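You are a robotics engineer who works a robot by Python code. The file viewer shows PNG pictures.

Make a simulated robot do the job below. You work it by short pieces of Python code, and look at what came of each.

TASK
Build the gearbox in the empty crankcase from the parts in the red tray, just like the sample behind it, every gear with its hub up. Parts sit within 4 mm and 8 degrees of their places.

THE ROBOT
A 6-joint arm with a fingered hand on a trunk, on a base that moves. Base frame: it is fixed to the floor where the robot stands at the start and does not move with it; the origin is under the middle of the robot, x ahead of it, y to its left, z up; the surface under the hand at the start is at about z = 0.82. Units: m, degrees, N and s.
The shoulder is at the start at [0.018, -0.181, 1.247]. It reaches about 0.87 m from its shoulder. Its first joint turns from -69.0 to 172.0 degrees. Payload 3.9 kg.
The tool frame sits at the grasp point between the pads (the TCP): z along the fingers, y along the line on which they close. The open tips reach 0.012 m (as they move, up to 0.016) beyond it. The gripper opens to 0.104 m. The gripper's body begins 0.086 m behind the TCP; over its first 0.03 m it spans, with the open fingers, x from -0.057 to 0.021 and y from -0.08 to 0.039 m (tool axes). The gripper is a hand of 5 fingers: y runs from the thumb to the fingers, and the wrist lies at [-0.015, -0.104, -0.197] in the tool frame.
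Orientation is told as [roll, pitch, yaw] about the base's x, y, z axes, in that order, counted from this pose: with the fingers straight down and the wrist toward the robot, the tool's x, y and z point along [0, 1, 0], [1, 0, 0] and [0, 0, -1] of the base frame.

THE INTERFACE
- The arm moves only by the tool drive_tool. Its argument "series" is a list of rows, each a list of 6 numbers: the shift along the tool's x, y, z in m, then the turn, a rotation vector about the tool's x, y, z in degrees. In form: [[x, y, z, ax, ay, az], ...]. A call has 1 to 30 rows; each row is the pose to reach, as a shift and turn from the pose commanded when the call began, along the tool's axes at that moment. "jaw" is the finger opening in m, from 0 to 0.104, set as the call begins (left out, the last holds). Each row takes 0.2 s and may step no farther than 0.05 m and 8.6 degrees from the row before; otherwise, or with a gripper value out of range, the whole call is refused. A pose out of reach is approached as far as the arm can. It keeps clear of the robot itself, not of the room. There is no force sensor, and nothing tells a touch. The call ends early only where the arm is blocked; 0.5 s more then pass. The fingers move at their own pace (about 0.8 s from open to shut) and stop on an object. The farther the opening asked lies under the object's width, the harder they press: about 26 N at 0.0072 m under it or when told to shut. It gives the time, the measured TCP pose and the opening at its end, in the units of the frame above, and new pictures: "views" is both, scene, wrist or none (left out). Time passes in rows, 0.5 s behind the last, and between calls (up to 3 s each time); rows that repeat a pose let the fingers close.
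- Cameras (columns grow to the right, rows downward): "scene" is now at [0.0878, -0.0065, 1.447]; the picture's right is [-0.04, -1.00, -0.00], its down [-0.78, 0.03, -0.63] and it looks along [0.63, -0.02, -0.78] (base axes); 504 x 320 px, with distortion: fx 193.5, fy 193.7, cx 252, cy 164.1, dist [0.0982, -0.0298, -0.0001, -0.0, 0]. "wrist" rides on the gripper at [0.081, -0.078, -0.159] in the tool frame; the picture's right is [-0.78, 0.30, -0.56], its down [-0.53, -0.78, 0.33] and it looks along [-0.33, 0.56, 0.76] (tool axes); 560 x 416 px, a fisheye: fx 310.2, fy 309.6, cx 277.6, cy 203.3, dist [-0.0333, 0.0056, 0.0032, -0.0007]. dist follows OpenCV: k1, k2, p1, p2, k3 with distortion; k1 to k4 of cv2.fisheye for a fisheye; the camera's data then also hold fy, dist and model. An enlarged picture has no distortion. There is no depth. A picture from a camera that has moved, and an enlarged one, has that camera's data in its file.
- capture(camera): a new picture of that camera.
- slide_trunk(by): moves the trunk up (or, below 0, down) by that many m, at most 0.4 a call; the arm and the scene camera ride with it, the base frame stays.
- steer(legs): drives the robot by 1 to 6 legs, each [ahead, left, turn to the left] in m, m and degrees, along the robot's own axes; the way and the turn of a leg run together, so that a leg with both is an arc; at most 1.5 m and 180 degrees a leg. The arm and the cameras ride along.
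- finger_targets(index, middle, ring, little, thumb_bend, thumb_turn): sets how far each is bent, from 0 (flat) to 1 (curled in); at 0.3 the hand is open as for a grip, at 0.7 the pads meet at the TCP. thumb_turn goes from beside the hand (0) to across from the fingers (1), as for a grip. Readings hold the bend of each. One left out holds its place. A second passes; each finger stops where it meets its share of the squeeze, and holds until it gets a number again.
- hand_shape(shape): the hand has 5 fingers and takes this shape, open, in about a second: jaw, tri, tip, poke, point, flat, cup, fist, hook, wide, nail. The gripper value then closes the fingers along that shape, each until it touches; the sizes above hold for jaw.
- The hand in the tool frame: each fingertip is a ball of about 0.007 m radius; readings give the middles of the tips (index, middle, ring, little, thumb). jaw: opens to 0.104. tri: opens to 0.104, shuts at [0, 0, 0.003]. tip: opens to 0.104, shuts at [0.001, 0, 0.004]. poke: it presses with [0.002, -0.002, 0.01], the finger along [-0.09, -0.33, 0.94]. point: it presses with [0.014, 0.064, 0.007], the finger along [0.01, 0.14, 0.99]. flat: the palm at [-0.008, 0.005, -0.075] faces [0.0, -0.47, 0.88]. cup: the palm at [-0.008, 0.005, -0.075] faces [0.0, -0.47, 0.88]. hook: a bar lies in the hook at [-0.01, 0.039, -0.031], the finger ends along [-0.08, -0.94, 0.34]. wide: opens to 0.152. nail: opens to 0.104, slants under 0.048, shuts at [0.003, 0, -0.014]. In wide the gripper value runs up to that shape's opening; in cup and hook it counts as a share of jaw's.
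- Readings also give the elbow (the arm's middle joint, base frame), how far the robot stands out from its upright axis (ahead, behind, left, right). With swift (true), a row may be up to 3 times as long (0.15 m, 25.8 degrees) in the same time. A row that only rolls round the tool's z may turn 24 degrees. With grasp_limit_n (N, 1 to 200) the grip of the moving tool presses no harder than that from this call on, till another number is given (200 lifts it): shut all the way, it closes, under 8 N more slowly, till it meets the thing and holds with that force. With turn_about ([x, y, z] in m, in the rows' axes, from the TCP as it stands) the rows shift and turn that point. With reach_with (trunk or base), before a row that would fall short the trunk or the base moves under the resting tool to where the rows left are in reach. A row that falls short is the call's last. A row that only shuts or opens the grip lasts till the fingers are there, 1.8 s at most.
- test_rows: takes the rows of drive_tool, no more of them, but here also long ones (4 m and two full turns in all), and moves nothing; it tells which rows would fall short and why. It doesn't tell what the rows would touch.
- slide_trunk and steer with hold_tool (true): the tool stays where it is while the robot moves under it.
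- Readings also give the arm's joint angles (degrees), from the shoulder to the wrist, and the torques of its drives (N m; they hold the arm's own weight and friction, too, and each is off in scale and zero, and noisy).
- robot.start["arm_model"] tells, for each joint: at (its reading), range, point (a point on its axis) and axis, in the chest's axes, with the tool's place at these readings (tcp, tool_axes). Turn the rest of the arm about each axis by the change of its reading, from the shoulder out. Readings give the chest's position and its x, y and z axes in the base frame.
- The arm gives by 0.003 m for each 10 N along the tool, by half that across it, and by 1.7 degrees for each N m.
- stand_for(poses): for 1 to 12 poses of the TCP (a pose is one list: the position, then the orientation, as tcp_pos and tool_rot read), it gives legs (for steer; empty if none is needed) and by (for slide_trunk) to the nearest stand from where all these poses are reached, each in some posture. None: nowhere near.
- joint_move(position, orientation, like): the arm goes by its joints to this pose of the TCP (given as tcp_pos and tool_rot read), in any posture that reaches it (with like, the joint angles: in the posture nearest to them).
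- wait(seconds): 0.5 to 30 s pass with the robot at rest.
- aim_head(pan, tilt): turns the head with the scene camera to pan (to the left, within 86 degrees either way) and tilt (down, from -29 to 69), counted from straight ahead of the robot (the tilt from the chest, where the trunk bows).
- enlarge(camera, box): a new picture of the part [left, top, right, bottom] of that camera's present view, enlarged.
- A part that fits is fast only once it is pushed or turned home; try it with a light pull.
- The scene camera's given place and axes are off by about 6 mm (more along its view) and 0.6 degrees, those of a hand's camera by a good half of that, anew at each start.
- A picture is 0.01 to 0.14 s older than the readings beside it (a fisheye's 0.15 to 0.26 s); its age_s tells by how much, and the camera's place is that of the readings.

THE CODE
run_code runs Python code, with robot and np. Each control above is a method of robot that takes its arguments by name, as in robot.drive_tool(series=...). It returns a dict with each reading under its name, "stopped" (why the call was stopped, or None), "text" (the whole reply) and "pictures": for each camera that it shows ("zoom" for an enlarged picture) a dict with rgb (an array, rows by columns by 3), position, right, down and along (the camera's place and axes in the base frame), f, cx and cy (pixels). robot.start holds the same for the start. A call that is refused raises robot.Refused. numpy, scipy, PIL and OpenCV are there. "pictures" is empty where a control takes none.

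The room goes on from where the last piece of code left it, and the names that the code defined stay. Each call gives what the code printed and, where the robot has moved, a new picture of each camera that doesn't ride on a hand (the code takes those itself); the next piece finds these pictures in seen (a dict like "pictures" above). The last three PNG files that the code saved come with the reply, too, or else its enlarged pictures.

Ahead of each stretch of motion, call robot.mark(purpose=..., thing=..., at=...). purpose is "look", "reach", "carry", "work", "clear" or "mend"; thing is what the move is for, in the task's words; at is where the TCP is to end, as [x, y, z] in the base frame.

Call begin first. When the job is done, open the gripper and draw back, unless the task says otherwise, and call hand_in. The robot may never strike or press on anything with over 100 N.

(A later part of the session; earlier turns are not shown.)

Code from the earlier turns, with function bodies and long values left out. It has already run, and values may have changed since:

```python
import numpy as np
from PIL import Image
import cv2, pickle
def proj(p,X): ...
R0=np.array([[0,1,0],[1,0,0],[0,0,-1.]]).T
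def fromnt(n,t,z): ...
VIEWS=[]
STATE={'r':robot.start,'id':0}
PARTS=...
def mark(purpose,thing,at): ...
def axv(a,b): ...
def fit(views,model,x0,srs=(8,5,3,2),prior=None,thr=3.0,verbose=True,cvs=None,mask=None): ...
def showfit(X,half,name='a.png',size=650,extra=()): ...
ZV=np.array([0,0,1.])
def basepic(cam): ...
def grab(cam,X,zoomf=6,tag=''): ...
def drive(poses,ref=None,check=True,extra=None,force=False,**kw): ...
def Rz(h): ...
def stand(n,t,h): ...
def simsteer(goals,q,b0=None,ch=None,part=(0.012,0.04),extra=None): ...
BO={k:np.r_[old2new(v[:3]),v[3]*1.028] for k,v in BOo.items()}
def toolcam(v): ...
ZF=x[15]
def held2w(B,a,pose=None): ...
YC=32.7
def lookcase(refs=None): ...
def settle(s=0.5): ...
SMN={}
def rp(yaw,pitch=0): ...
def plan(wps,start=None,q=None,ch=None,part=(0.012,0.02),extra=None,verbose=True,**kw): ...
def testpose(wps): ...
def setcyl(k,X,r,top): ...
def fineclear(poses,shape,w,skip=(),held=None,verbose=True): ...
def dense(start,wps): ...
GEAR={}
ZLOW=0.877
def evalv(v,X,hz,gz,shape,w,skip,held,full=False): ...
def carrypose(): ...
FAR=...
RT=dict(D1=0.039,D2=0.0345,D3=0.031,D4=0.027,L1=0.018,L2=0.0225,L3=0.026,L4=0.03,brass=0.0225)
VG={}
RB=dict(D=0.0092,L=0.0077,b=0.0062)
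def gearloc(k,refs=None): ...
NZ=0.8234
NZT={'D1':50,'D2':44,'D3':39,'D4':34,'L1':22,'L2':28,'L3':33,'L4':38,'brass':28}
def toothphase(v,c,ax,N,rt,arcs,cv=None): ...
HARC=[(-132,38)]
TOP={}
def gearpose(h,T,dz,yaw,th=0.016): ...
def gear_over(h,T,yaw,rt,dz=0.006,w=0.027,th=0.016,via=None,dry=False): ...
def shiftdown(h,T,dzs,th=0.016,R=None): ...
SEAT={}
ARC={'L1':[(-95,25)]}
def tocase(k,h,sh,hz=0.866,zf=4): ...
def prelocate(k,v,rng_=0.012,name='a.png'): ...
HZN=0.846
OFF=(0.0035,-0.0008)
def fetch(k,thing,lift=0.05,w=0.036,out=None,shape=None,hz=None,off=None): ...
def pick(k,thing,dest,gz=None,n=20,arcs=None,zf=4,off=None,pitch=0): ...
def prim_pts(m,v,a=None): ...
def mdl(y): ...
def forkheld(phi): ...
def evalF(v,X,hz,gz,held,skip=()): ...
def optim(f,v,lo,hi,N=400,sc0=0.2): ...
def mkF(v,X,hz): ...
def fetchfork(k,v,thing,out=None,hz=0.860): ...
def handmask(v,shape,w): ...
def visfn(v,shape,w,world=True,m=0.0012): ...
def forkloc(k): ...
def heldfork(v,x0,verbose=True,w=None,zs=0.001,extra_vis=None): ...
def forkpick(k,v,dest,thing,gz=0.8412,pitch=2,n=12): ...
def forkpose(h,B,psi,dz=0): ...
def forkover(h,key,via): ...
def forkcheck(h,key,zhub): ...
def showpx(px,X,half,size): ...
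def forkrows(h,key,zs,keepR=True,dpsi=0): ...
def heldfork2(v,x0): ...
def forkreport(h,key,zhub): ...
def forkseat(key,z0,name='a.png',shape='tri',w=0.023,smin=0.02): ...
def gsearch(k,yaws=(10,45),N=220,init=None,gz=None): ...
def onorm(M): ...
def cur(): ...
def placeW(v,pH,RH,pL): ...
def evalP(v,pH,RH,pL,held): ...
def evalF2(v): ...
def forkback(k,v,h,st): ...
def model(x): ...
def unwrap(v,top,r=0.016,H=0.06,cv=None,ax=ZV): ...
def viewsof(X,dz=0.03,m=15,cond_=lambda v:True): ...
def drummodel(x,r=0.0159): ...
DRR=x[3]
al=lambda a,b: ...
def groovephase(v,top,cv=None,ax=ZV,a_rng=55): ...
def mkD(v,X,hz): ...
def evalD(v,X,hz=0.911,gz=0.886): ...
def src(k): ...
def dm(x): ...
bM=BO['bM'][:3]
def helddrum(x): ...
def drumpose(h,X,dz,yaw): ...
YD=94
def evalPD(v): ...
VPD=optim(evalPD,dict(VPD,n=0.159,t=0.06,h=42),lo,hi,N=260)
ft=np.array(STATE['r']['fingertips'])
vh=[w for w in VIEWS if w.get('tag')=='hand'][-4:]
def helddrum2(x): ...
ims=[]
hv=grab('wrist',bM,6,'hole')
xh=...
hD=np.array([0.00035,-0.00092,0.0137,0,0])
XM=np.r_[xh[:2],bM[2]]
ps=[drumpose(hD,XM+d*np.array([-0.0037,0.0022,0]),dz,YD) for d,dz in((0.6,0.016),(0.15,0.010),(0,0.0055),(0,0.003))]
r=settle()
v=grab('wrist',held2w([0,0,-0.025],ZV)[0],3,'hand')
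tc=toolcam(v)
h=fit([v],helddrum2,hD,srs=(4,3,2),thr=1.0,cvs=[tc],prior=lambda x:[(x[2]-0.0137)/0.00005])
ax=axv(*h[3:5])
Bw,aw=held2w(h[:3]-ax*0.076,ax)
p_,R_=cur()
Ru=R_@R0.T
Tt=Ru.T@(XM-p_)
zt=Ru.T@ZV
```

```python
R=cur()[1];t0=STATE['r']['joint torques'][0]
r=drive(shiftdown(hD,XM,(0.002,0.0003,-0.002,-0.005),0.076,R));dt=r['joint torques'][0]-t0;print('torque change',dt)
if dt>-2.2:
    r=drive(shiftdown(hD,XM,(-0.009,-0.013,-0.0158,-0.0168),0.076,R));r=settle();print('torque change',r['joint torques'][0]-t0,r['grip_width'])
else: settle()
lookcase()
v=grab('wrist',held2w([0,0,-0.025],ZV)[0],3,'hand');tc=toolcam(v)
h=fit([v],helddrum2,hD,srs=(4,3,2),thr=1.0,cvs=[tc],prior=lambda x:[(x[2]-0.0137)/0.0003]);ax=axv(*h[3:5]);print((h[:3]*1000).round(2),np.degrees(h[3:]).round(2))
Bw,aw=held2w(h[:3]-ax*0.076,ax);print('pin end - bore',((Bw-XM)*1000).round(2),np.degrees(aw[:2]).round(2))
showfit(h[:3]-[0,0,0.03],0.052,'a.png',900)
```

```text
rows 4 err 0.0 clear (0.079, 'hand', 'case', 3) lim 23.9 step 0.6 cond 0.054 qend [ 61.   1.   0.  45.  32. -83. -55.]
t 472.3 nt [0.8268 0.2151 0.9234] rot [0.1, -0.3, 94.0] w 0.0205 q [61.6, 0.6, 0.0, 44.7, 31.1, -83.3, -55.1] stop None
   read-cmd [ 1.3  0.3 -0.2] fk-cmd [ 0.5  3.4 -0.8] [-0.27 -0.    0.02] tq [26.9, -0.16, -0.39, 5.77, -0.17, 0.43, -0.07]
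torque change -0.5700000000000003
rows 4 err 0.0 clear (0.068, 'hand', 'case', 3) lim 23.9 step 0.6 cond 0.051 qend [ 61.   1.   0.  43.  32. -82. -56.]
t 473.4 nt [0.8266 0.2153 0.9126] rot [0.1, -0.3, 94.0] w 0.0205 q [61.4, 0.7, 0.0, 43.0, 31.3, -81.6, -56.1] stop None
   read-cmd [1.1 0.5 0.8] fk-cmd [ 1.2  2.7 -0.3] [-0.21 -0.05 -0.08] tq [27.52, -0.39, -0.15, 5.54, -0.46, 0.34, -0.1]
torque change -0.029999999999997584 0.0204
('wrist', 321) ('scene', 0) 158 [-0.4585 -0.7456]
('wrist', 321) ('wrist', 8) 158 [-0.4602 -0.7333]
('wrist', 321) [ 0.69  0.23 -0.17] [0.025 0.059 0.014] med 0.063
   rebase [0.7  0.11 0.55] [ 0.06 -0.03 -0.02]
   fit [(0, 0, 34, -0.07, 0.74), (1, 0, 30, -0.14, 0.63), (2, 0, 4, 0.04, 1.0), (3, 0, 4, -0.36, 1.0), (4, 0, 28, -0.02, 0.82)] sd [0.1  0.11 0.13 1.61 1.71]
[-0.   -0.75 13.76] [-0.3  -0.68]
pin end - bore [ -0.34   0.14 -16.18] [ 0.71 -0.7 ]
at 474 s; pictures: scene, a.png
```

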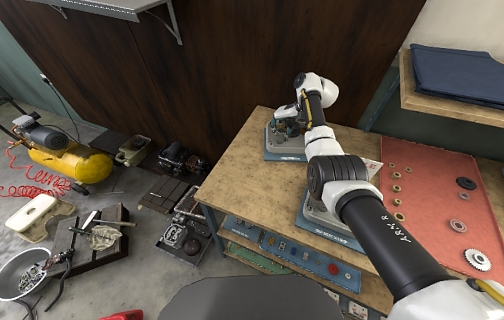

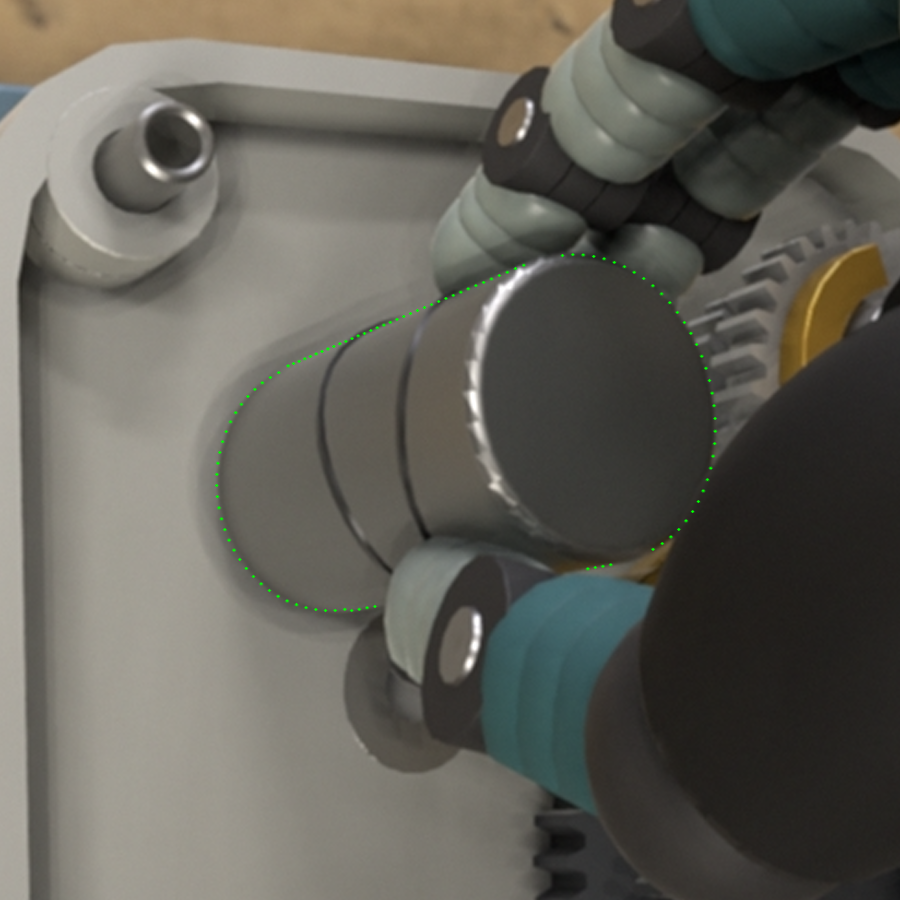

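```python
p,R=cur();mark('clear','shift drum',p+[0,0,0.05])
r=drive([(p,R)]*2,check=False,jaw=0.046);r=settle();lookcase()
X=bM+[0,0,0.0598];v=grab('wrist',X-[0,0,0.025],3,'seat')
def dm2(x): return helddrum2(np.r_[x[:3],0,0])
x=fit([v],dm2,X,srs=(4,3,2),thr=1.0,prior=lambda x:(x[:2]-XM[:2])/0.0003);print('drum',((x-bM)*1000).round(2),groovephase(v,x));showfit(x-[0,0,0.025],0.05,'a.png',800)
setcyl('pM',bM,0.016,ZF+0.060);SEAT['drum']=x
print(VG.keys(),RT,NZT,GEAR.keys(),PARTS['D4'],PARTS['L4'],FAR.keys(),ARC,HARC,RB)
```

```text
t 475.6 nt [0.8261 0.215  0.9127] rot [0.0, -0.3, 94.0] w 0.0459 q [61.3, 0.7, 0.0, 43.2, 31.3, -81.7, -56.1] stop None
   read-cmd [ 0.  -0.   0.4] fk-cmd [ 0.1  2.3 -0.6] [-0.26 -0.06 -0.01] tq [26.37, -0.4, -0.21, 5.0, -0.24, 0.32, -0.09]
('wrist', 323) ('scene', 0) 161 [0.6103 0.8734]
('wrist', 323) ('wrist', 8) 159 [0.6334 0.8784]
('wrist', 323) [-0.65 -0.04 -0.53] [-0.027 -0.042 -0.015] med 0.06
   rebase [-0.72 -0.62 -0.04] [-0.05  0.01  0.01]
   fit [(0, 0, 31, 0.06, 0.81), (1, 0, 27, -0.31, 0.48), (2, 0, 4, 0.21, 1.0), (3, 0, 4, -0.19, 1.0), (4, 0, 29, 0.05, 0.86)] sd [0.06 0.06 0.11]
drum [ 0.18  0.26 59.45] (0.54, 109.0, -0.25)
dict_keys(['D1', 'L1', 'brass', 'D2', 'L2', 'D3', 'L3']) {'D1': 0.039, 'D2': 0.03505, 'D3': 0.0311, 'D4': 0.027, 'L1': 0.01705, 'L2': 0.02115, 'L3': 0.02505, 'L4': 0.03, 'brass': 0.02215} {'D1': 51, 'D2': 45, 'D3': 40, 'D4': 34, 'L1': 21, 'L2': 27, 'L3': 32, 'L4': 38, 'brass': 28} dict_keys(['D1', 'L1', 'brass', 'D2', 'L2', 'D3', 'L3']) [ 0.9231 -0.4493] [ 0.6364 -0.4237] dict_keys(['fork2', 'brass', 'L2', 'L1', 'D4', 'fork2b', 'drum', 'bigB', 'smallB']) {'L1': [(-95, 25)], 'brass': [(-125, 30)], 'L2': [(-120, 30)], 'L3': [(-125, 32)]} [(-132, 38)] {'D': 0.0092, 'L': 0.0077, 'b': 0.0063}
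at 476 s; pictures: scene, a.png
```

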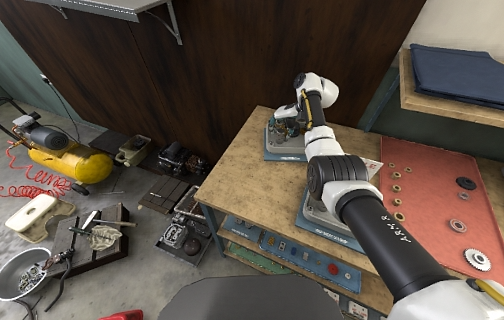

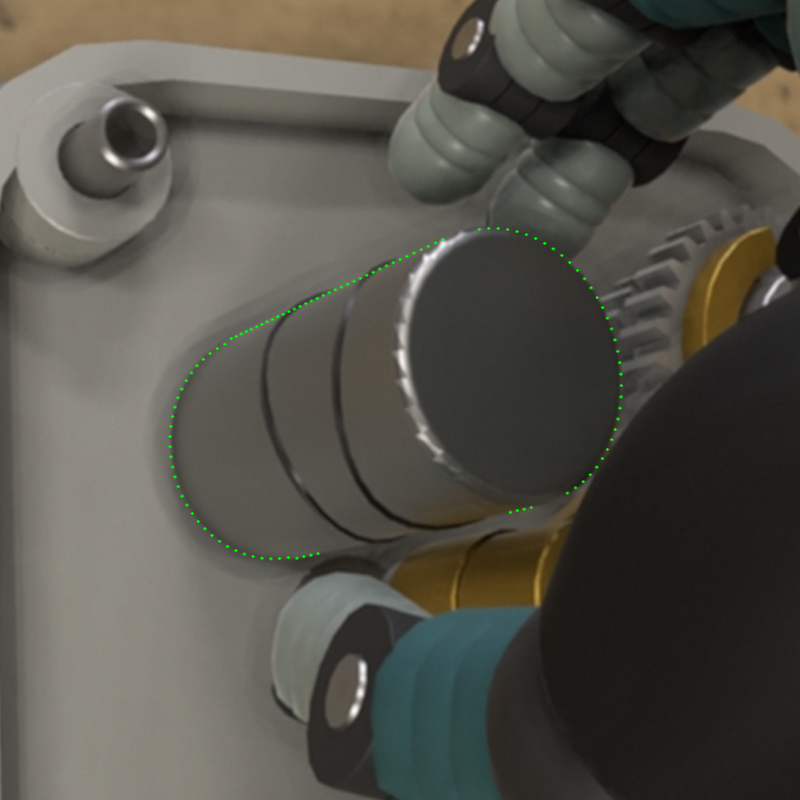

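```python
Xs=SMN['drum'][:3]
vs=viewsof(Xs,0.045)[:10];print(vs)
ims=[]
for a in vs:
    w=VIEWS[a[0]];print(a,groovephase(w,Xs))
    if len(ims)<3: ims.append(unwrap(w,Xs,DRR))
ims.append(unwrap(v,SEAT['drum'],DRR))
Image.fromarray(np.vstack(ims)).resize((1440,1920//2*2)).save('a.png')
def ang(a,b): return np.degrees(np.arctan2(*(np.array(b)-np.array(a))[1::-1]))
print(ang(SMN['drum'][:2],SMN['D'][:2]),ang(bM[:2],BO['bD'][:2]),ang(SMN['L'][:2],SMN['D'][:2]),ang(BO['bL'][:2],BO['bD'][:2]))
```

```text
[(91, 3, 'w', np.float64(2.0), 257, 50), (0, 0, 'w', np.float64(1.9), 233, 48), (53, 0, 'w', np.float64(1.8), 233, 48), (634, 254, 'w', np.float64(1.7), 117, 69), (1, 0, 's', np.float64(1.6), 192, 45), (475, 176, 'w', np.float64(1.6), 118, 72), (503, 194, 'w', np.float64(1.6), 118, 71), (539, 212, 'w', np.float64(1.6), 117, 69), (675, 272, 'w', np.float64(1.6), 116, 69), (7, 0, 'w', np.float64(1.5), 233, 48)]
(91, 3, 'w', np.float64(2.0), 257, 50) (0.671, 82.0, 0.0)
(0, 0, 'w', np.float64(1.9), 233, 48) (0.511, 82.0, 0.0)
(53, 0, 'w', np.float64(1.8), 233, 48) (0.502, 82.0, 0.0)
(634, 254, 'w', np.float64(1.7), 117, 69) (0.103, 78.0, 0.5)
(1, 0, 's', np.float64(1.6), 192, 45) (0.832, 82.0, 0.25)
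(475, 176, 'w', np.float64(1.6), 118, 72) (0.081, 78.0, 0.5)
(503, 194, 'w', np.float64(1.6), 118, 71) (0.082, 78.0, 0.5)
(539, 212, 'w', np.float64(1.6), 117, 69) (0.097, 77.0, 0.75)
(675, 272, 'w', np.float64(1.6), 116, 69) (0.101, 76.0, 0.5)
(7, 0, 'w', np.float64(1.5), 233, 48) (0.453, 82.0, 0.0)
-28.345494110249966 -6.949561768491881 -78.70438187560367 -57.44380208438072
at 476 s; pictures: a.png
```

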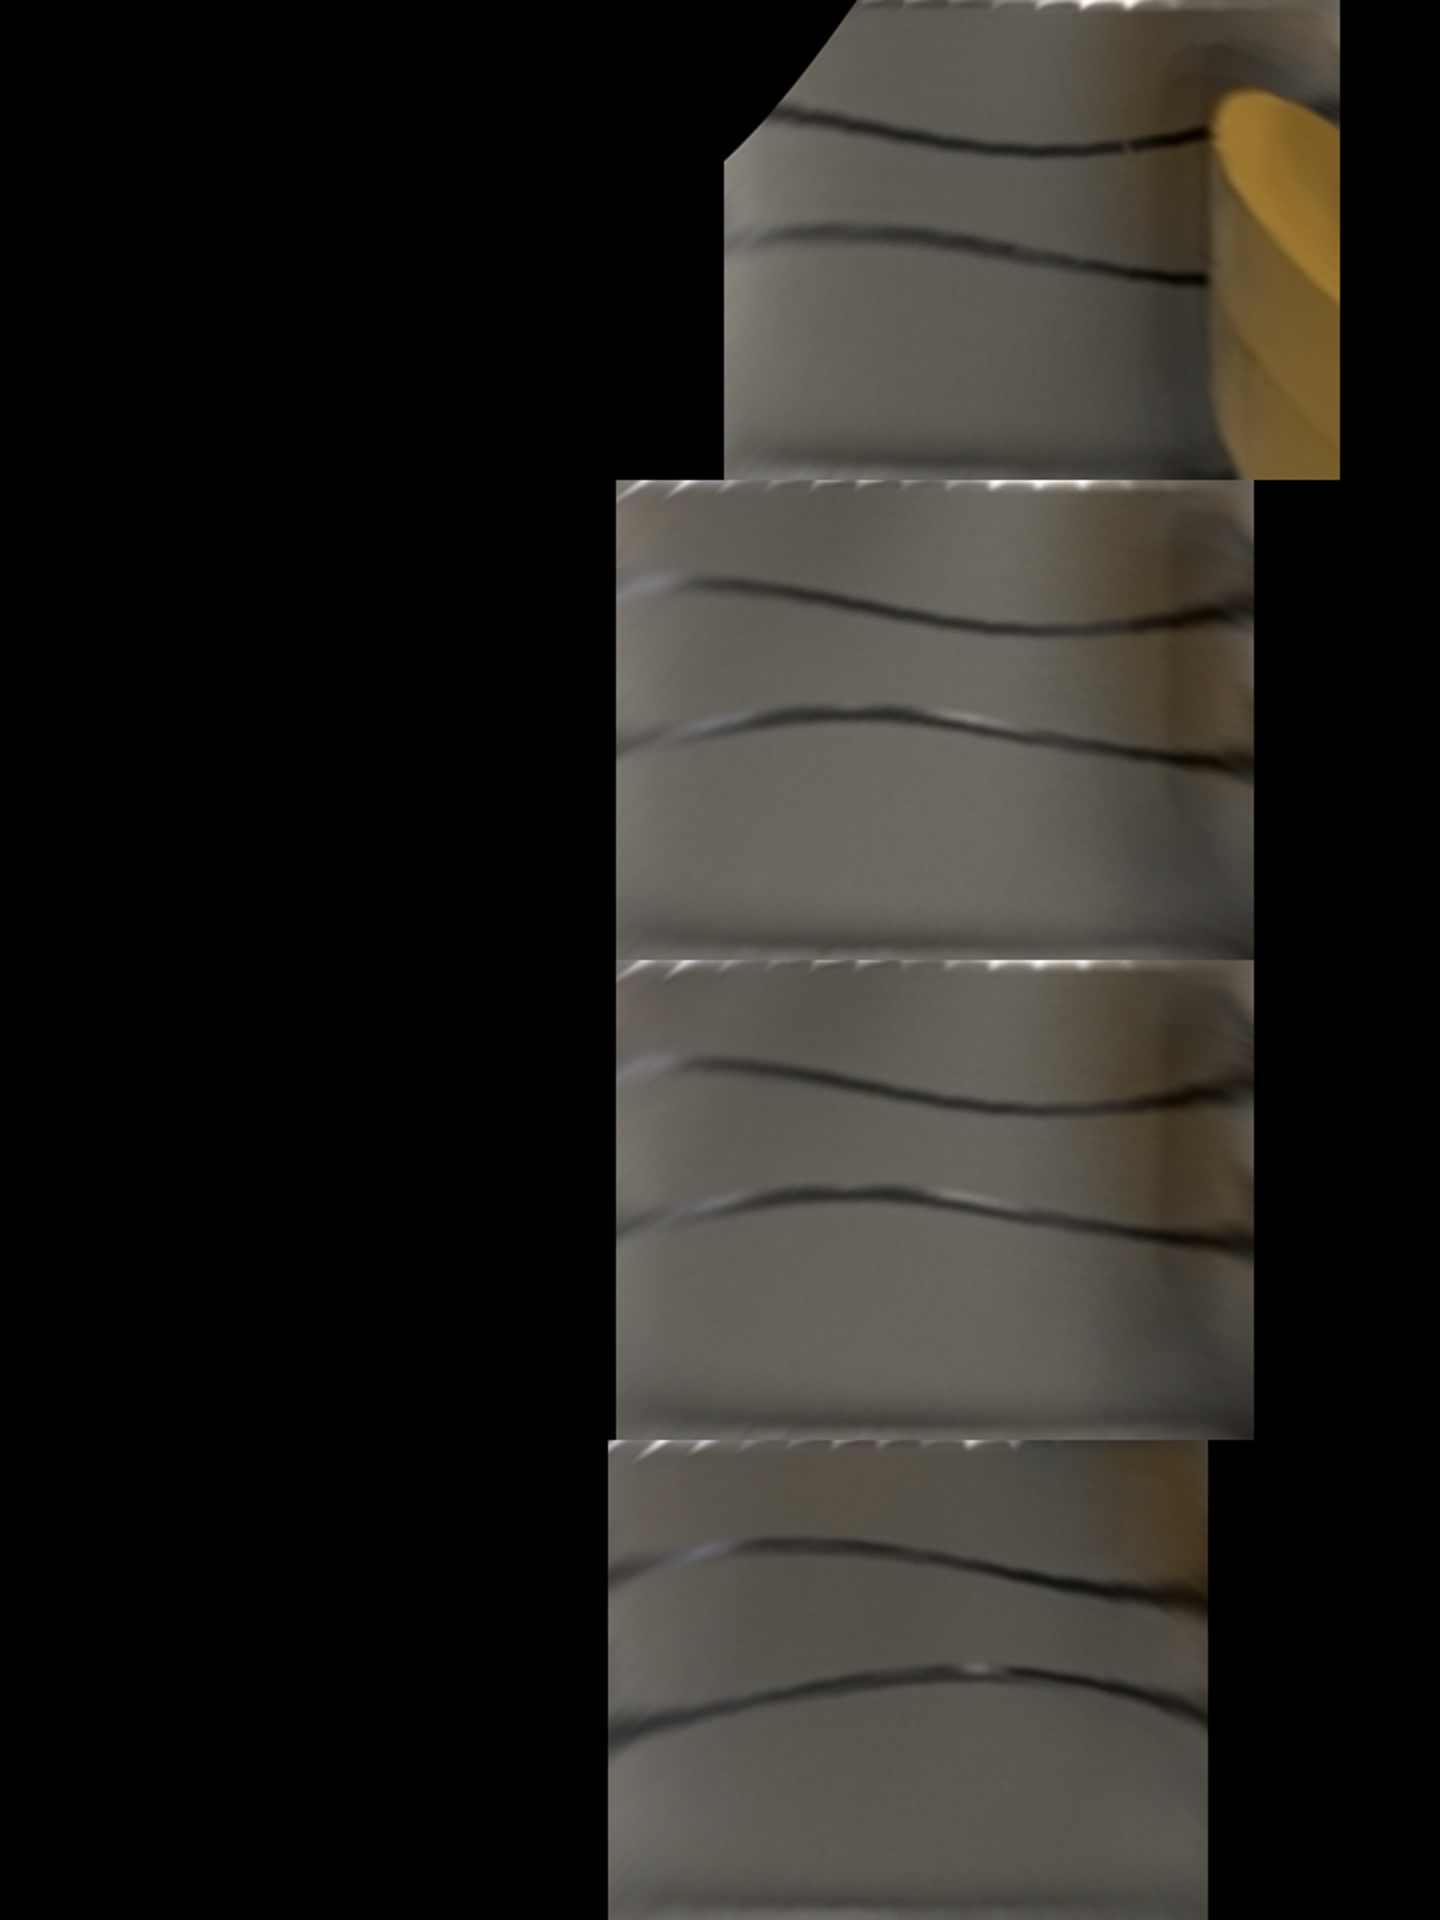

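```python
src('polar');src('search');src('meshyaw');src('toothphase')
print({k:{a:round(b,3) for a,b in v_.items()} for k,v_ in VG.items()})
print(viewsof(fromnt(*PARTS['D4'],0.8403),0.01)[:8])
print(viewsof(fromnt(*PARTS['L4'],0.8403),0.01)[:8])
x=prelocate('D4',FAR['D4'])
```

```text
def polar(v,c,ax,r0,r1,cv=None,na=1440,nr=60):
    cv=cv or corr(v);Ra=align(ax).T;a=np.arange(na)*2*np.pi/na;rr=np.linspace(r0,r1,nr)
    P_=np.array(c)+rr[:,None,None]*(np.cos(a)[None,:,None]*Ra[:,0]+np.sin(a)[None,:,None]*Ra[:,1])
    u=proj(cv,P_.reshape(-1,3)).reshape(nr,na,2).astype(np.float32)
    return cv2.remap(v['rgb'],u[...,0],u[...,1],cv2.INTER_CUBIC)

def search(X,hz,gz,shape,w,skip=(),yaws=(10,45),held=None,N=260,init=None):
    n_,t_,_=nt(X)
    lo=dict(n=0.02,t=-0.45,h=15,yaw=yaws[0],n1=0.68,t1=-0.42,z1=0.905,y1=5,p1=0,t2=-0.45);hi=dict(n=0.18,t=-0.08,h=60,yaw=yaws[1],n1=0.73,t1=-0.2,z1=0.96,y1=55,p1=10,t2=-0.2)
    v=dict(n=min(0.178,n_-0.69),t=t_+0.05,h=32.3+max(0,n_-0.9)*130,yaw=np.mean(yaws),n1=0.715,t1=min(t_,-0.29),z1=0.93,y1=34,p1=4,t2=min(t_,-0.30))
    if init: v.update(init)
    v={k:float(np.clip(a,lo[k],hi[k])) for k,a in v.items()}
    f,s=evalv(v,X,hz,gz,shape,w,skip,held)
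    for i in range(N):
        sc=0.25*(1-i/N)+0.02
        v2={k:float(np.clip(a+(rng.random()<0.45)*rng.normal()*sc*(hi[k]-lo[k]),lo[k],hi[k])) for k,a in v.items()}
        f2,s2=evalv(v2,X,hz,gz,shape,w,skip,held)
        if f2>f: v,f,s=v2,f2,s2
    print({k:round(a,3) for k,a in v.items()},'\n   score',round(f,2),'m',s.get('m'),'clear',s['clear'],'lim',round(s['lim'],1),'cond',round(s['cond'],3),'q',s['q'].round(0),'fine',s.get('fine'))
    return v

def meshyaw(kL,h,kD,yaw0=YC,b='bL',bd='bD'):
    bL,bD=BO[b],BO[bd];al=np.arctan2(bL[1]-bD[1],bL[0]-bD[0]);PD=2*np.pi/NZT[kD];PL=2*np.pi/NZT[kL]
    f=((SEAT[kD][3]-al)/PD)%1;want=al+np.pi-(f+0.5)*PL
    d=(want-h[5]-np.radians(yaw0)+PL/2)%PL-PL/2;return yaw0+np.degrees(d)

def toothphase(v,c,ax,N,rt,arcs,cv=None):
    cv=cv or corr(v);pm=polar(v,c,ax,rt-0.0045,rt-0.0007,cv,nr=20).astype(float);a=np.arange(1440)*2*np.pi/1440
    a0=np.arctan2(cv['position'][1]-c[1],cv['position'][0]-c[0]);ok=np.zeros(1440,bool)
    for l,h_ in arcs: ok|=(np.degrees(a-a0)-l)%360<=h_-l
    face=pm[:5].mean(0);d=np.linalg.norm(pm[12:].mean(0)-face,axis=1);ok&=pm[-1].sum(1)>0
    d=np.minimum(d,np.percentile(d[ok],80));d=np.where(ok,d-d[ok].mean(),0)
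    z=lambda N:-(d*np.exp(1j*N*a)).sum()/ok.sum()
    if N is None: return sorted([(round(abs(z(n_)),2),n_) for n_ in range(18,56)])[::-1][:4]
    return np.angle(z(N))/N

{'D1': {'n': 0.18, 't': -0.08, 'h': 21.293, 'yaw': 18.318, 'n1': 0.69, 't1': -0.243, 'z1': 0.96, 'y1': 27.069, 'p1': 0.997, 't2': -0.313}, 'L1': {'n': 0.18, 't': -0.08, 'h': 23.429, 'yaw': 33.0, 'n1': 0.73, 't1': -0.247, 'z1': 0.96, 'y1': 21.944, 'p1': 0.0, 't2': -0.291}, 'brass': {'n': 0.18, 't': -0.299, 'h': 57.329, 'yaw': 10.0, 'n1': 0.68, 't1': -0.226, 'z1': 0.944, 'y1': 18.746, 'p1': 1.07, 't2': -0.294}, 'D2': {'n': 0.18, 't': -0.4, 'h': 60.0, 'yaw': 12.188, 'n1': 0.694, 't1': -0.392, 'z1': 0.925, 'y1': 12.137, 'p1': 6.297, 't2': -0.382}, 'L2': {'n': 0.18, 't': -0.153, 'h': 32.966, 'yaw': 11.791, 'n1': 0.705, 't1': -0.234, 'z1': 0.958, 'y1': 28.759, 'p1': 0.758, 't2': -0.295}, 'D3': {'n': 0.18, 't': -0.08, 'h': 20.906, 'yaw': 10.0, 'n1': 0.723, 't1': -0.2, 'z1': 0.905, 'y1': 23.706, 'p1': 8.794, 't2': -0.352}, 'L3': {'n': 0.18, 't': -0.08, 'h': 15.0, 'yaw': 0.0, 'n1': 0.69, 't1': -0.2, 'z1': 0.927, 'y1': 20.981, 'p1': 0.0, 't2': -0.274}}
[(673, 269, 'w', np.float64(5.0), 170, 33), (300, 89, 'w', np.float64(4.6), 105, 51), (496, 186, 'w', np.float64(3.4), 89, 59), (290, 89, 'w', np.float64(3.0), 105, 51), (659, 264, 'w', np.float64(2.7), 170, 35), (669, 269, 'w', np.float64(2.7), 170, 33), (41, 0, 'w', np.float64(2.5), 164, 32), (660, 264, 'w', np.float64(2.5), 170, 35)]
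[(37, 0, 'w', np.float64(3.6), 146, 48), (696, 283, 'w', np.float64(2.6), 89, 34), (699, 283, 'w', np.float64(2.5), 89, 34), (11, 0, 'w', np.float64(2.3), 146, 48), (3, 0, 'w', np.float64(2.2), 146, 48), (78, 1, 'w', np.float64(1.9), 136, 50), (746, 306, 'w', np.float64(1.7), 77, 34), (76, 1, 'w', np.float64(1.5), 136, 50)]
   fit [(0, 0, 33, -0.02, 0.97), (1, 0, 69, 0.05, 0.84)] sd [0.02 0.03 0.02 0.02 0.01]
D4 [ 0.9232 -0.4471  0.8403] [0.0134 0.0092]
at 476 s; pictures: a.png
```

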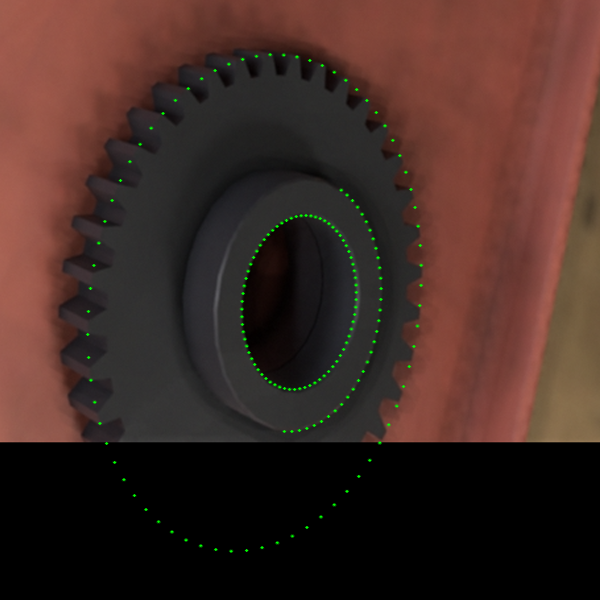

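```python
for vid in (496,300):
    x=prelocate('D4',VIEWS[vid],0.006);print(toothphase(VIEWS[vid],x[:3]-[0,0,0.0078],ZV,None,0.027,[(60,300)]))
RT['L4']=0.029
for vid in (696,37):
    x=prelocate('L4',VIEWS[vid],0.008,name='b.png');print(toothphase(VIEWS[vid],x[:3]-[0,0,0.0078],ZV,None,0.029,[(60,300)]))
```

```text
fit [(0, 0, 25, -0.03, 0.92), (1, 0, 72, 0.07, 0.86)] sd [0.02 0.03 0.02 0.04 0.02]
D4 [ 0.923  -0.4471  0.8403] [0.0134 0.0093]
[(np.float64(9.67), 35), (np.float64(8.03), 36), (np.float64(6.79), 34), (np.float64(3.68), 31)]
   fit [(0, 0, 33, -0.03, 0.94), (1, 0, 70, 0.04, 0.83)] sd [0.02 0.03 0.02 0.02 0.01]
D4 [ 0.9232 -0.4471  0.8403] [0.0134 0.0092]
[(np.float64(10.31), 35), (np.float64(7.64), 34), (np.float64(7.51), 36), (np.float64(3.3), 31)]
   fit [(0, 0, 5, -0.02, 0.6), (1, 0, 38, -0.07, 0.55)] sd [0.1  0.12 0.02 0.13 0.08]
L4 [ 0.6315 -0.423   0.8403] [0.0134 0.0071]
[(np.float64(0.21), 26), (np.float64(0.18), 28), (np.float64(0.14), 30), (np.float64(0.12), 32)]
   fit [(0, 0, 33, -0.04, 1.0), (1, 0, 72, 0.02, 0.99)] sd [0.03 0.03 0.02 0.04 0.02]
L4 [ 0.6364 -0.4213  0.8403] [0.0129 0.0079]
[(np.float64(40.61), 37), (np.float64(18.95), 36), (np.float64(14.13), 39), (np.float64(13.07), 35)]
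at 476 s; pictures: a.png, b.png
```

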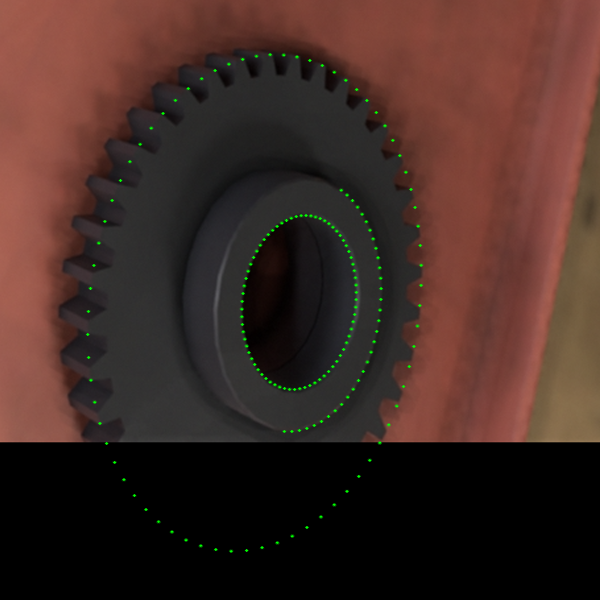

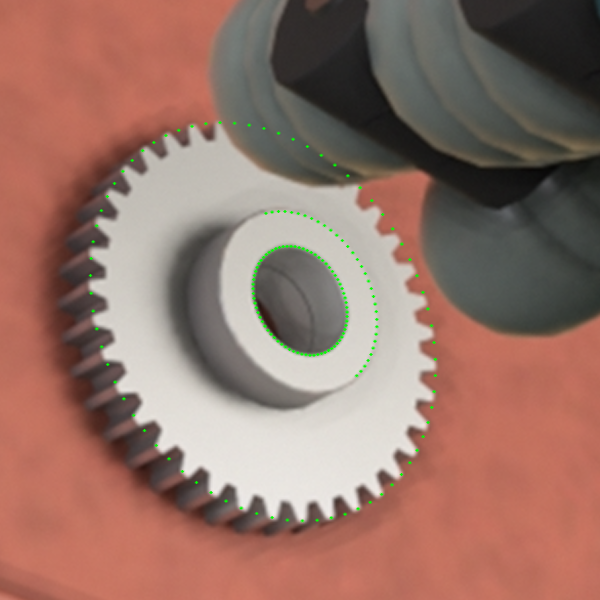

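```python
NZT['D4']=35;NZT['L4']=37;RT['D4']=0.0271;RT['L4']=0.02905
print(NZ,HZN,ZLOW,OFF)
v1=gsearch('D4',(0,45),N=300,init=VG['D2'])
```

```text
0.8234 0.846 0.877 (0.0035, -0.0008)
{'n': 0.18, 't': -0.128, 'h': 31.284, 'yaw': 0.0, 'n1': 0.709, 't1': -0.223, 'z1': 0.953, 'y1': 31.851, 'p1': 0.0, 't2': -0.312} 
   score 0.84 m 1.0 clear (0.022, 'wr', 'shelf', 11) lim 8.0 cond 0.056 q [ 43.  29.   0.  42.  13. -52.  13.] fine {}
   fine {'smallB': (0.0033, 'thumb', 0)}
at 476 s; pictures: none, as the robot has not moved
```

```python
v2=gsearch('D4',(18,45),N=300,init=dict(v1,yaw=20,t=-0.2,h=38))
```

```text
{'n': 0.18, 't': -0.169, 'h': 31.965, 'yaw': 20.23, 'n1': 0.688, 't1': -0.23, 'z1': 0.956, 'y1': 53.107, 'p1': 0.927, 't2': -0.333} 
   score 0.83 m 1.0 clear (0.024, 'wr', 'shelf', 10) lim 7.8 cond 0.055 q [ 43.  30.   0.  45.  28. -54. -11.] fine {}
   fine {'smallB': (0.0111, 'thumb', 0)}
at 476 s; pictures: none, as the robot has not moved
```

```python
v3=dict(v2,y1=28)
X=fromnt(*PARTS['D4'],0.8405)
f_,s=evalv(v3,X,0.862,NZ,'nail',0.036,('D4','D4h'),[[0.004,0,0.003,RT['D4']]]);print(f_,s['m'],s['clear'],s['lim'],s['cond'],s['q'].round(0))
VG['D4']=v3
p,R=cur()
OUT=[(p+[0,0,0.055],R,0.03),(fromnt(VPD['n0'],VPD['t0'],VPD['z0']),rp(VPD['y0'],VPD['p0']),0.06)]
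W=OUT+[carrypose()];fineclear(dense(cur(),W),'tri',0.046);print(testpose(W));s=plan(W,acc=0.01)
simsteer([stand(v3['n'],v3['t'],v3['h'])],s['q'])
```

```text
0.8259225961923536 1.0 (0.024, 'wr', 'shelf', 10) 8.288489017924675 0.05524070418890639 [ 43.  30.   0.  45.  28. -54. -11.]
   fine {'pM': (0.0069, 'middle', 3), 'pF2': (0.0092, 'thumb', 2), 'pF1': (0.0105, 'thumb', 0), 'cR': (0.0145, 'thumb', 0), 'cL': (0.015, 'little', 0)}
('OK', [26, -6, 0, 132, -5, -109, -5])
rows 12 err 0.0 clear (0.05, 'fore', 'stack', 6) part (0.056, 'card', 33) lim 6.1 step 13.1 cond 0.054 q [  26.   -6.    0.  132.   -5. -109.   -5.]
legs [[-0.066, -0.21, -5.206]] clear (0.041, 'hand', 'shelf') part (0.022, 'card') nmax 0.18 tcp end [ 0.6903 -0.1957  1.042 ]
at 476 s; pictures: scene
```

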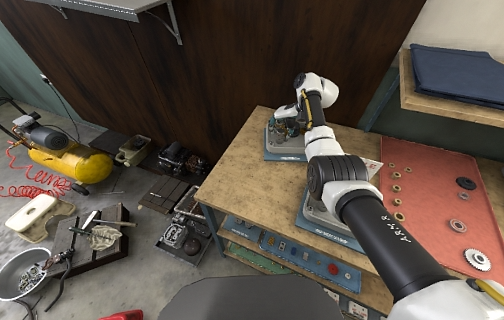

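```python
fetch('D4','smallest dark gear',w=0.035,out=OUT,shape='nail')
x=gearloc('D4')
Image.fromarray(basepic('wrist')['rgb']).resize((1120,832)).save('b.png')
```

```text
fine {'pM': (0.0068, 'middle', 0), 'pF2': (0.0092, 'thumb', 2), 'pF1': (0.0104, 'thumb', 0), 'cR': (0.0145, 'thumb', 0), 'cL': (0.015, 'little', 0)}
('OK', [26, -6, 0, 132, -5, -109, -5])
rows 12 err 0.0 clear (0.05, 'fore', 'stack', 6) lim 6.1 step 13.1 cond 0.054 qend [  26.   -6.    0.  132.   -5. -109.   -5.]
t 479.1 nt [0.6701 0.0689 1.0428] rot [-0.1, -9.7, 38.8] w 0.0459 q [26.8, -6.5, 0.0, 131.0, -5.3, -109.0, -5.4] stop None
   read-cmd [ 2.6 -0.2  0.8] fk-cmd [3.1 1.4 2.3] [-0.26 -0.07 -0.11] tq [15.85, -0.72, -0.71, 2.54, -0.48, 0.74, -0.1]
legs [[-0.065, -0.211, -5.206]] clear (0.037, 'hand', 'shelf') part (0.025, 'card') nmax 0.18 tcp end [ 0.6924 -0.1944  1.0453]
t 481.6 nt [ 0.6933 -0.1981  1.0432] rot [-0.1, -9.7, 33.7] w 0.0459 q [26.9, -6.7, 0.0, 130.9, -5.5, -109.1, -5.6] stop None
   base 0.1783 -0.17 31.9979909690227 miss [-1.4 -1.7  0. ] read-cmd [ 3.8 -0.3  1.2] fk-cmd [2.9 1.7 1. ] [  0.     -10.      33.7105]
rows 15 err 0.0 clear (0.023, 'wr', 'shelf', 9) lim 7.3 step 10.1 cond 0.06 qend [ 43.  31.   0.  49.  28. -57. -10.]
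t 486.3 nt [ 0.9285 -0.4531  0.8472] rot [-0.4, 0.4, 20.2] w 0.0359 q [43.3, 30.8, 0.0, 49.8, 27.4, -58.6, -8.9] stop None
   read-cmd [ 4.4 -1.9  1.2] fk-cmd [ 4.9 -2.6  3.2] [-0.54 -0.07 -0.04] tq [20.33, 5.93, -0.49, 4.94, -1.08, 0.73, -0.08]
('scene', 0) 246 [ 0.6558 -3.3377]
('wrist', 0) 238 [ 0.7795 -3.8229]
('wrist', 89) 282 [ 0.6872 -3.4916]
('wrist', 110) 158 [ 0.6645 -3.4792]
('wrist', 328) [ 1.53 -3.33  0.69] [-0.278  0.316 -0.288] med 0.155
   rebase [3.14 0.07 1.95] [-0.51 -0.03 -0.04]
   fit [(0, 0, 24, 0.06, 0.83), (1, 0, 19, -0.11, 0.95), (2, 0, 67, -0.06, 0.85)] sd [0.02 0.02 0.02 0.01 0.01]
D4 [ 0.9232 -0.4472  0.8403] [0.0134 0.0092]
at 487 s; pictures: scene, a.png, b.png
```

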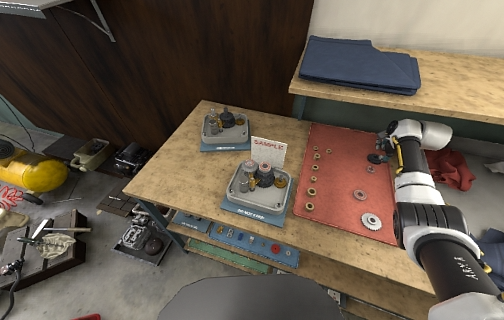

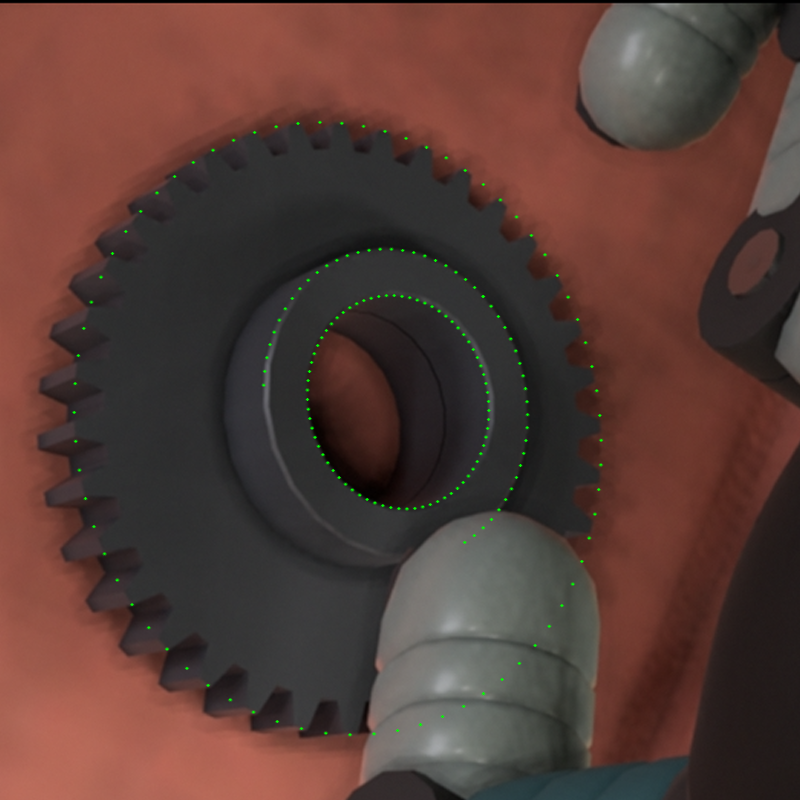

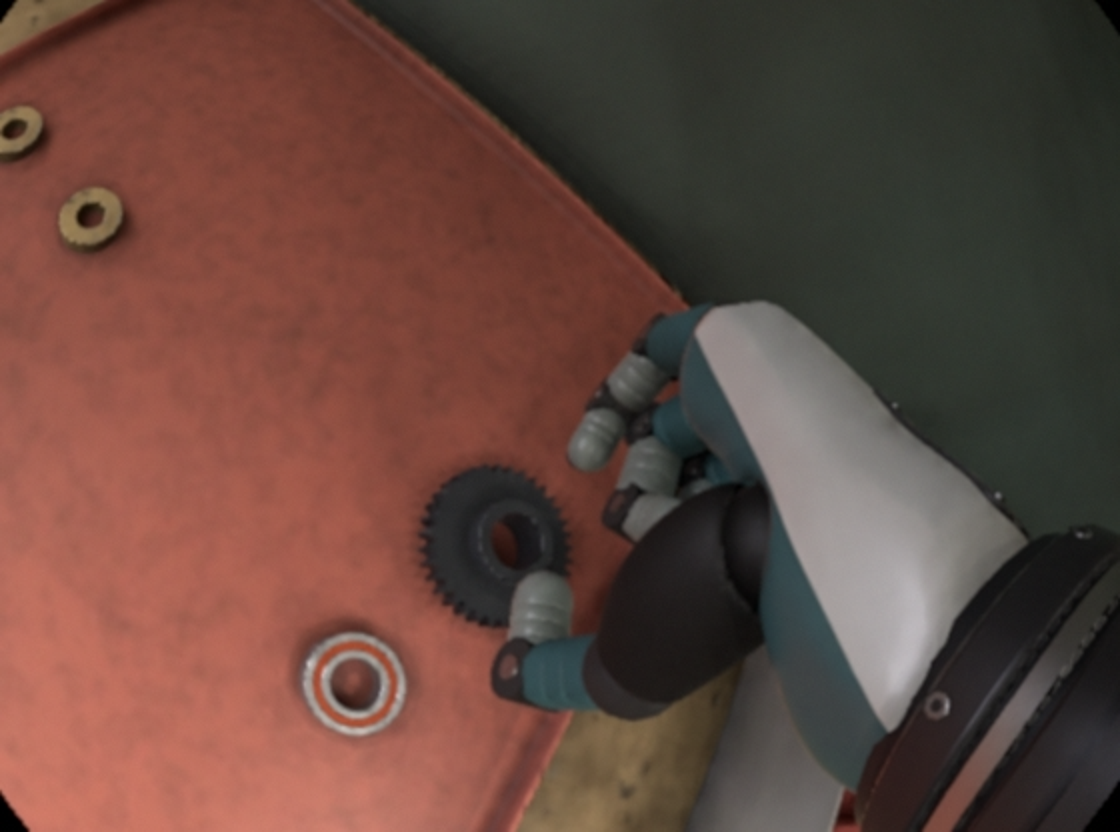

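```python
FAR['smallB2']=grab('wrist',fromnt(*PARTS['smallB'],0.832),6,'far');Image.fromarray(FAR['smallB2']['rgb']).resize((900,900)).save('c.png')
h=pick('D4','smallest dark gear',TOP['cD']+[0,0,-0.025],gz=0.8236,n=18,zf=4,pitch=2.5)
```

```text
rows 4 err 0.0 clear (0.043, 'hand', 'table', 3) lim 47.0 step 2.4 cond 0.062 qend [ 40.  30.   0.  49.  29. -52. -10.]
t 488.1 nt [ 0.9257 -0.4514  0.8255] rot [0.2, -2.5, 20.2] w 0.0358 q [40.0, 30.5, 0.0, 50.3, 29.2, -53.2, -9.0] stop None
   read-cmd [ 0.7 -0.8  1.9] fk-cmd [2.3 0.6 3.6] [ 0.05 -0.16  0.04] tq [18.28, 6.1, -0.53, 3.43, -0.81, 0.47, -0.15]
t 489.6 nt [ 0.9259 -0.4513  0.8251] rot [0.1, -2.5, 20.2] w 0.0208 q [40.0, 30.6, 0.0, 50.2, 29.2, -53.2, -9.1] stop None
   read-cmd [ 0.9 -0.7  1.5] fk-cmd [ 2.1 -1.3  3.4] [-0.09 -0.14  0.  ] tq [17.26, 5.58, -0.29, 3.91, -0.52, 0.54, -0.06]
   tips [[0.0041, 0.0176, -0.0136], [-0.0092, -0.0041, -0.0545], [0.0036, -0.0198, -0.0147]] [0.72, 0.97, 0.99, 1.0, 0.5, 1.0]
   squeezed 0.0205 0.0361 17.49
t 491.3 nt [ 0.9256 -0.4521  0.8418] rot [0.1, -2.4, 20.2] w 0.0202 q [39.2, 31.4, 0.0, 54.3, 29.1, -56.3, -7.2] stop None
   read-cmd [ 0.7 -1.5 -1.8] fk-cmd [ 0.8 -1.2  1.5] [ 0.01 -0.02 -0.  ] tq [21.02, 7.55, -0.46, 5.07, -0.89, 0.87, -0.11]
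   lifted 0.0202 [[0.0021, 0.0166, -0.0125], [0.0027, -0.0198, -0.0152]] 20.83
   fit [(0, 0, 17, -0.4, 0.94), (1, 0, 55, -0.23, 0.75), (2, 0, 24, 0.05, 0.92), (3, 0, 84, 0.16, 0.85)] sd [0.06 0.05 0.11 1.71 1.71 1.03]
   in hand (y,x,up) [-0.3   3.09 13.8 ] tilt [ 0.96 -0.9 ] phase -0.05
at 492 s; pictures: scene, c.png, a.png
```

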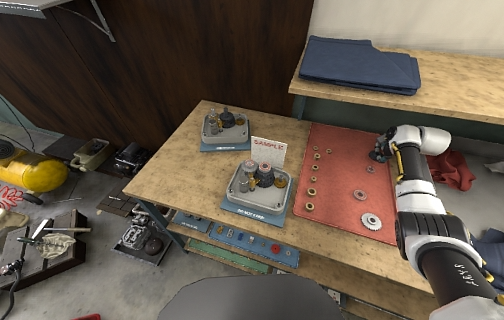

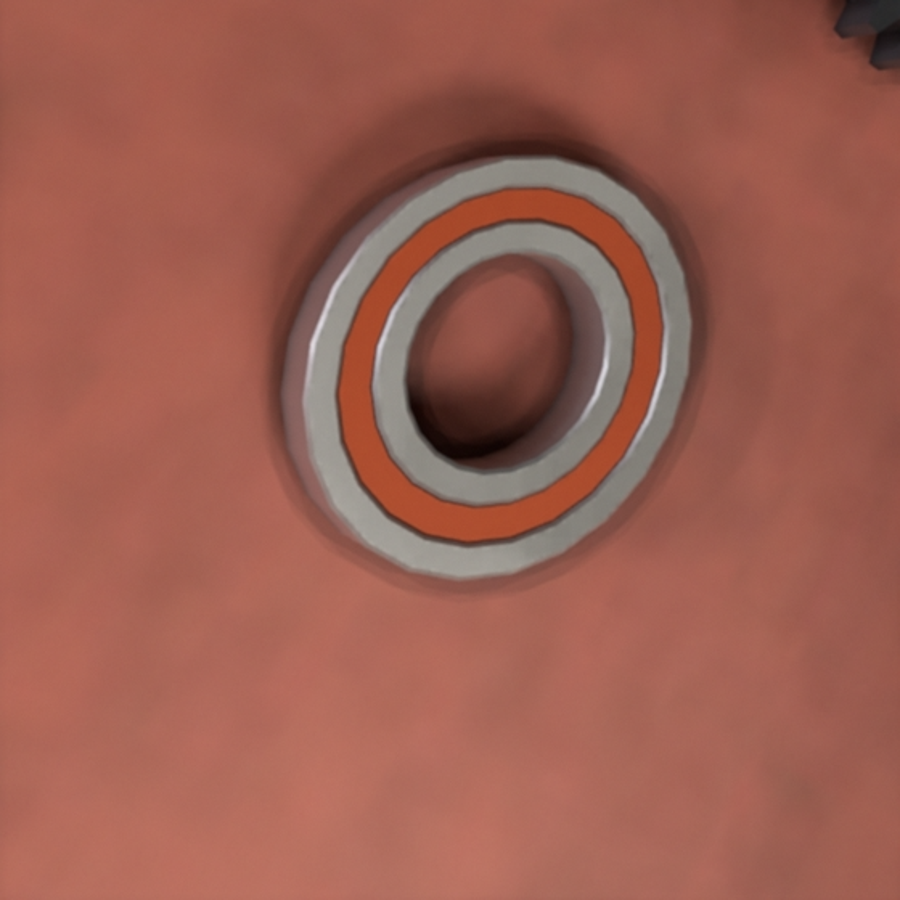

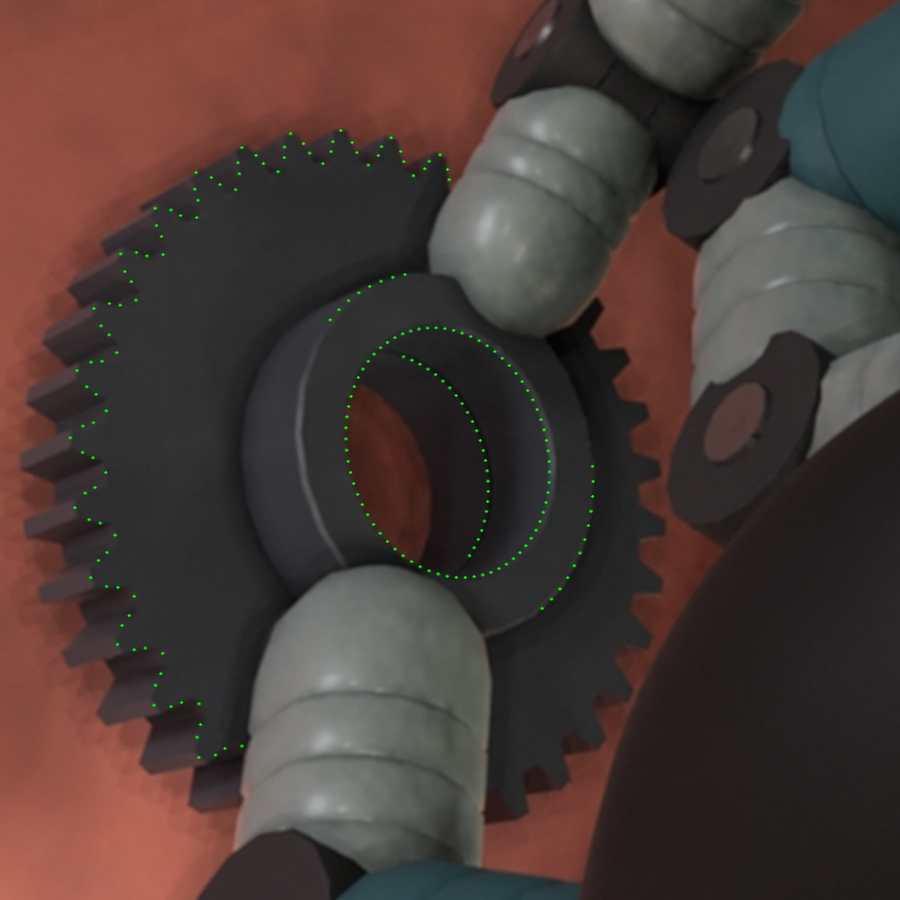

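```python
h=tocase('D4',h,'cD',zf=4,hz=0.87)
gear_over(h,TOP['cD'],YC,RT['D4'],dz=0.005,dry=True)
for yaw in (YC,45,20):
    p,R=gearpose(h,TOP['cD'],-0.024,yaw);print(yaw);fineclear([(p,R)],'nail',0.036);fineclear([gearpose(h,TOP['cD'],-0.0285,yaw)],'nail',0.036)
```

```text
fine {}
rows 15 err 0.0 clear (0.024, 'wr', 'shelf', 3) lim 6.5 step 11.6 cond 0.069 qend [  26.   -6.    0.  132.   -5. -108.   -5.]
t 495.3 nt [ 0.6903 -0.201   1.0414] rot [0.5, -10.0, 33.5] w 0.0196 q [25.9, -5.1, 0.0, 132.3, -3.4, -109.4, -3.9] stop None
   read-cmd [-0.5 -1.9 -0.6] fk-cmd [-0.8 -1.1  0.9] [ 0.34  0.23 -0.08] tq [15.2, -0.39, -0.41, 2.86, -0.43, 1.06, -0.06]
legs [[0.089, 0.234, 0.3]] clear (0.041, 'hand', 'shelf') part (0.026, 'card') nmax 0.179 tcp end [0.6869 0.0534 1.044 ]
t 497.5 nt [0.6885 0.0496 1.0429] rot [0.2, -10.0, 33.7] w 0.0195 q [26.1, -5.7, 0.0, 132.1, -4.1, -109.3, -4.6] stop None
   base 0.1782 0.0793 32.084460574299754 miss [ 0.3 -0.7 -0.2] read-cmd [-1.5 -1.5  0.9] fk-cmd [-0.7 -0.   2.8] [  0.     -10.      33.7992]
0.0195
('wrist', 336) ('scene', 0) 323 [2.0009 1.9136]
('wrist', 336) ('wrist', 8) 301 [2.0104 1.8336]
('wrist', 336) [ 1.13  3.76 -1.17] [ 0.035 -0.088  0.246] med 0.054
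   rebase [-1.51 -3.52 -0.52] [ 0.23  0.08 -0.1 ]
   fit [(0, 0, 33, -0.02, 0.76), (1, 0, 27, -0.04, 1.0)] sd [0.06 0.04]
   top cD -bore [ 0.1  -0.32 76.5 ] change [-0.51 -0.3   0.  ]
   fit [(0, 0, 18, -0.21, 0.89), (1, 0, 63, -0.05, 0.87), (2, 0, 24, -0.0, 0.96), (3, 0, 81, 0.14, 0.93)] sd [0.05 0.05 0.1  1.56 1.56 0.96]
   in hand (y,x,up) [-0.06  3.53 13.55] tilt [ 1.21 -4.9 ] phase 0.8
   fine {'cD': (0.0041, 'held', 70)}
rows 12 err 0.0 clear (0.059, 'fore', 'stack', 4) part (0.031, 'card', 1) lim 7.4 step 10.7 cond 0.072 q [ 58.  -8.   0.  48. -13. -67.   4.]
32.7
   fine {'cD': (0.0029, 'middle', 0)}
   fine {'cD': (-0.0014, 'middle', 0), 'pF2': (0.0142, 'thumb', 0)}
45
   fine {'cD': (0.0029, 'middle', 0)}
   fine {'cD': (-0.0014, 'middle', 0)}
20
   fine {'cD': (0.0029, 'middle', 0), 'cR': (0.0078, 'thumb', 0), 'pF2': (0.0103, 'thumb', 0)}
   fine {'cD': (-0.0014, 'middle', 0), 'cR': (0.0065, 'thumb', 0), 'pF2': (0.0068, 'thumb', 0)}
at 498 s; pictures: scene, a.png, b.png
```

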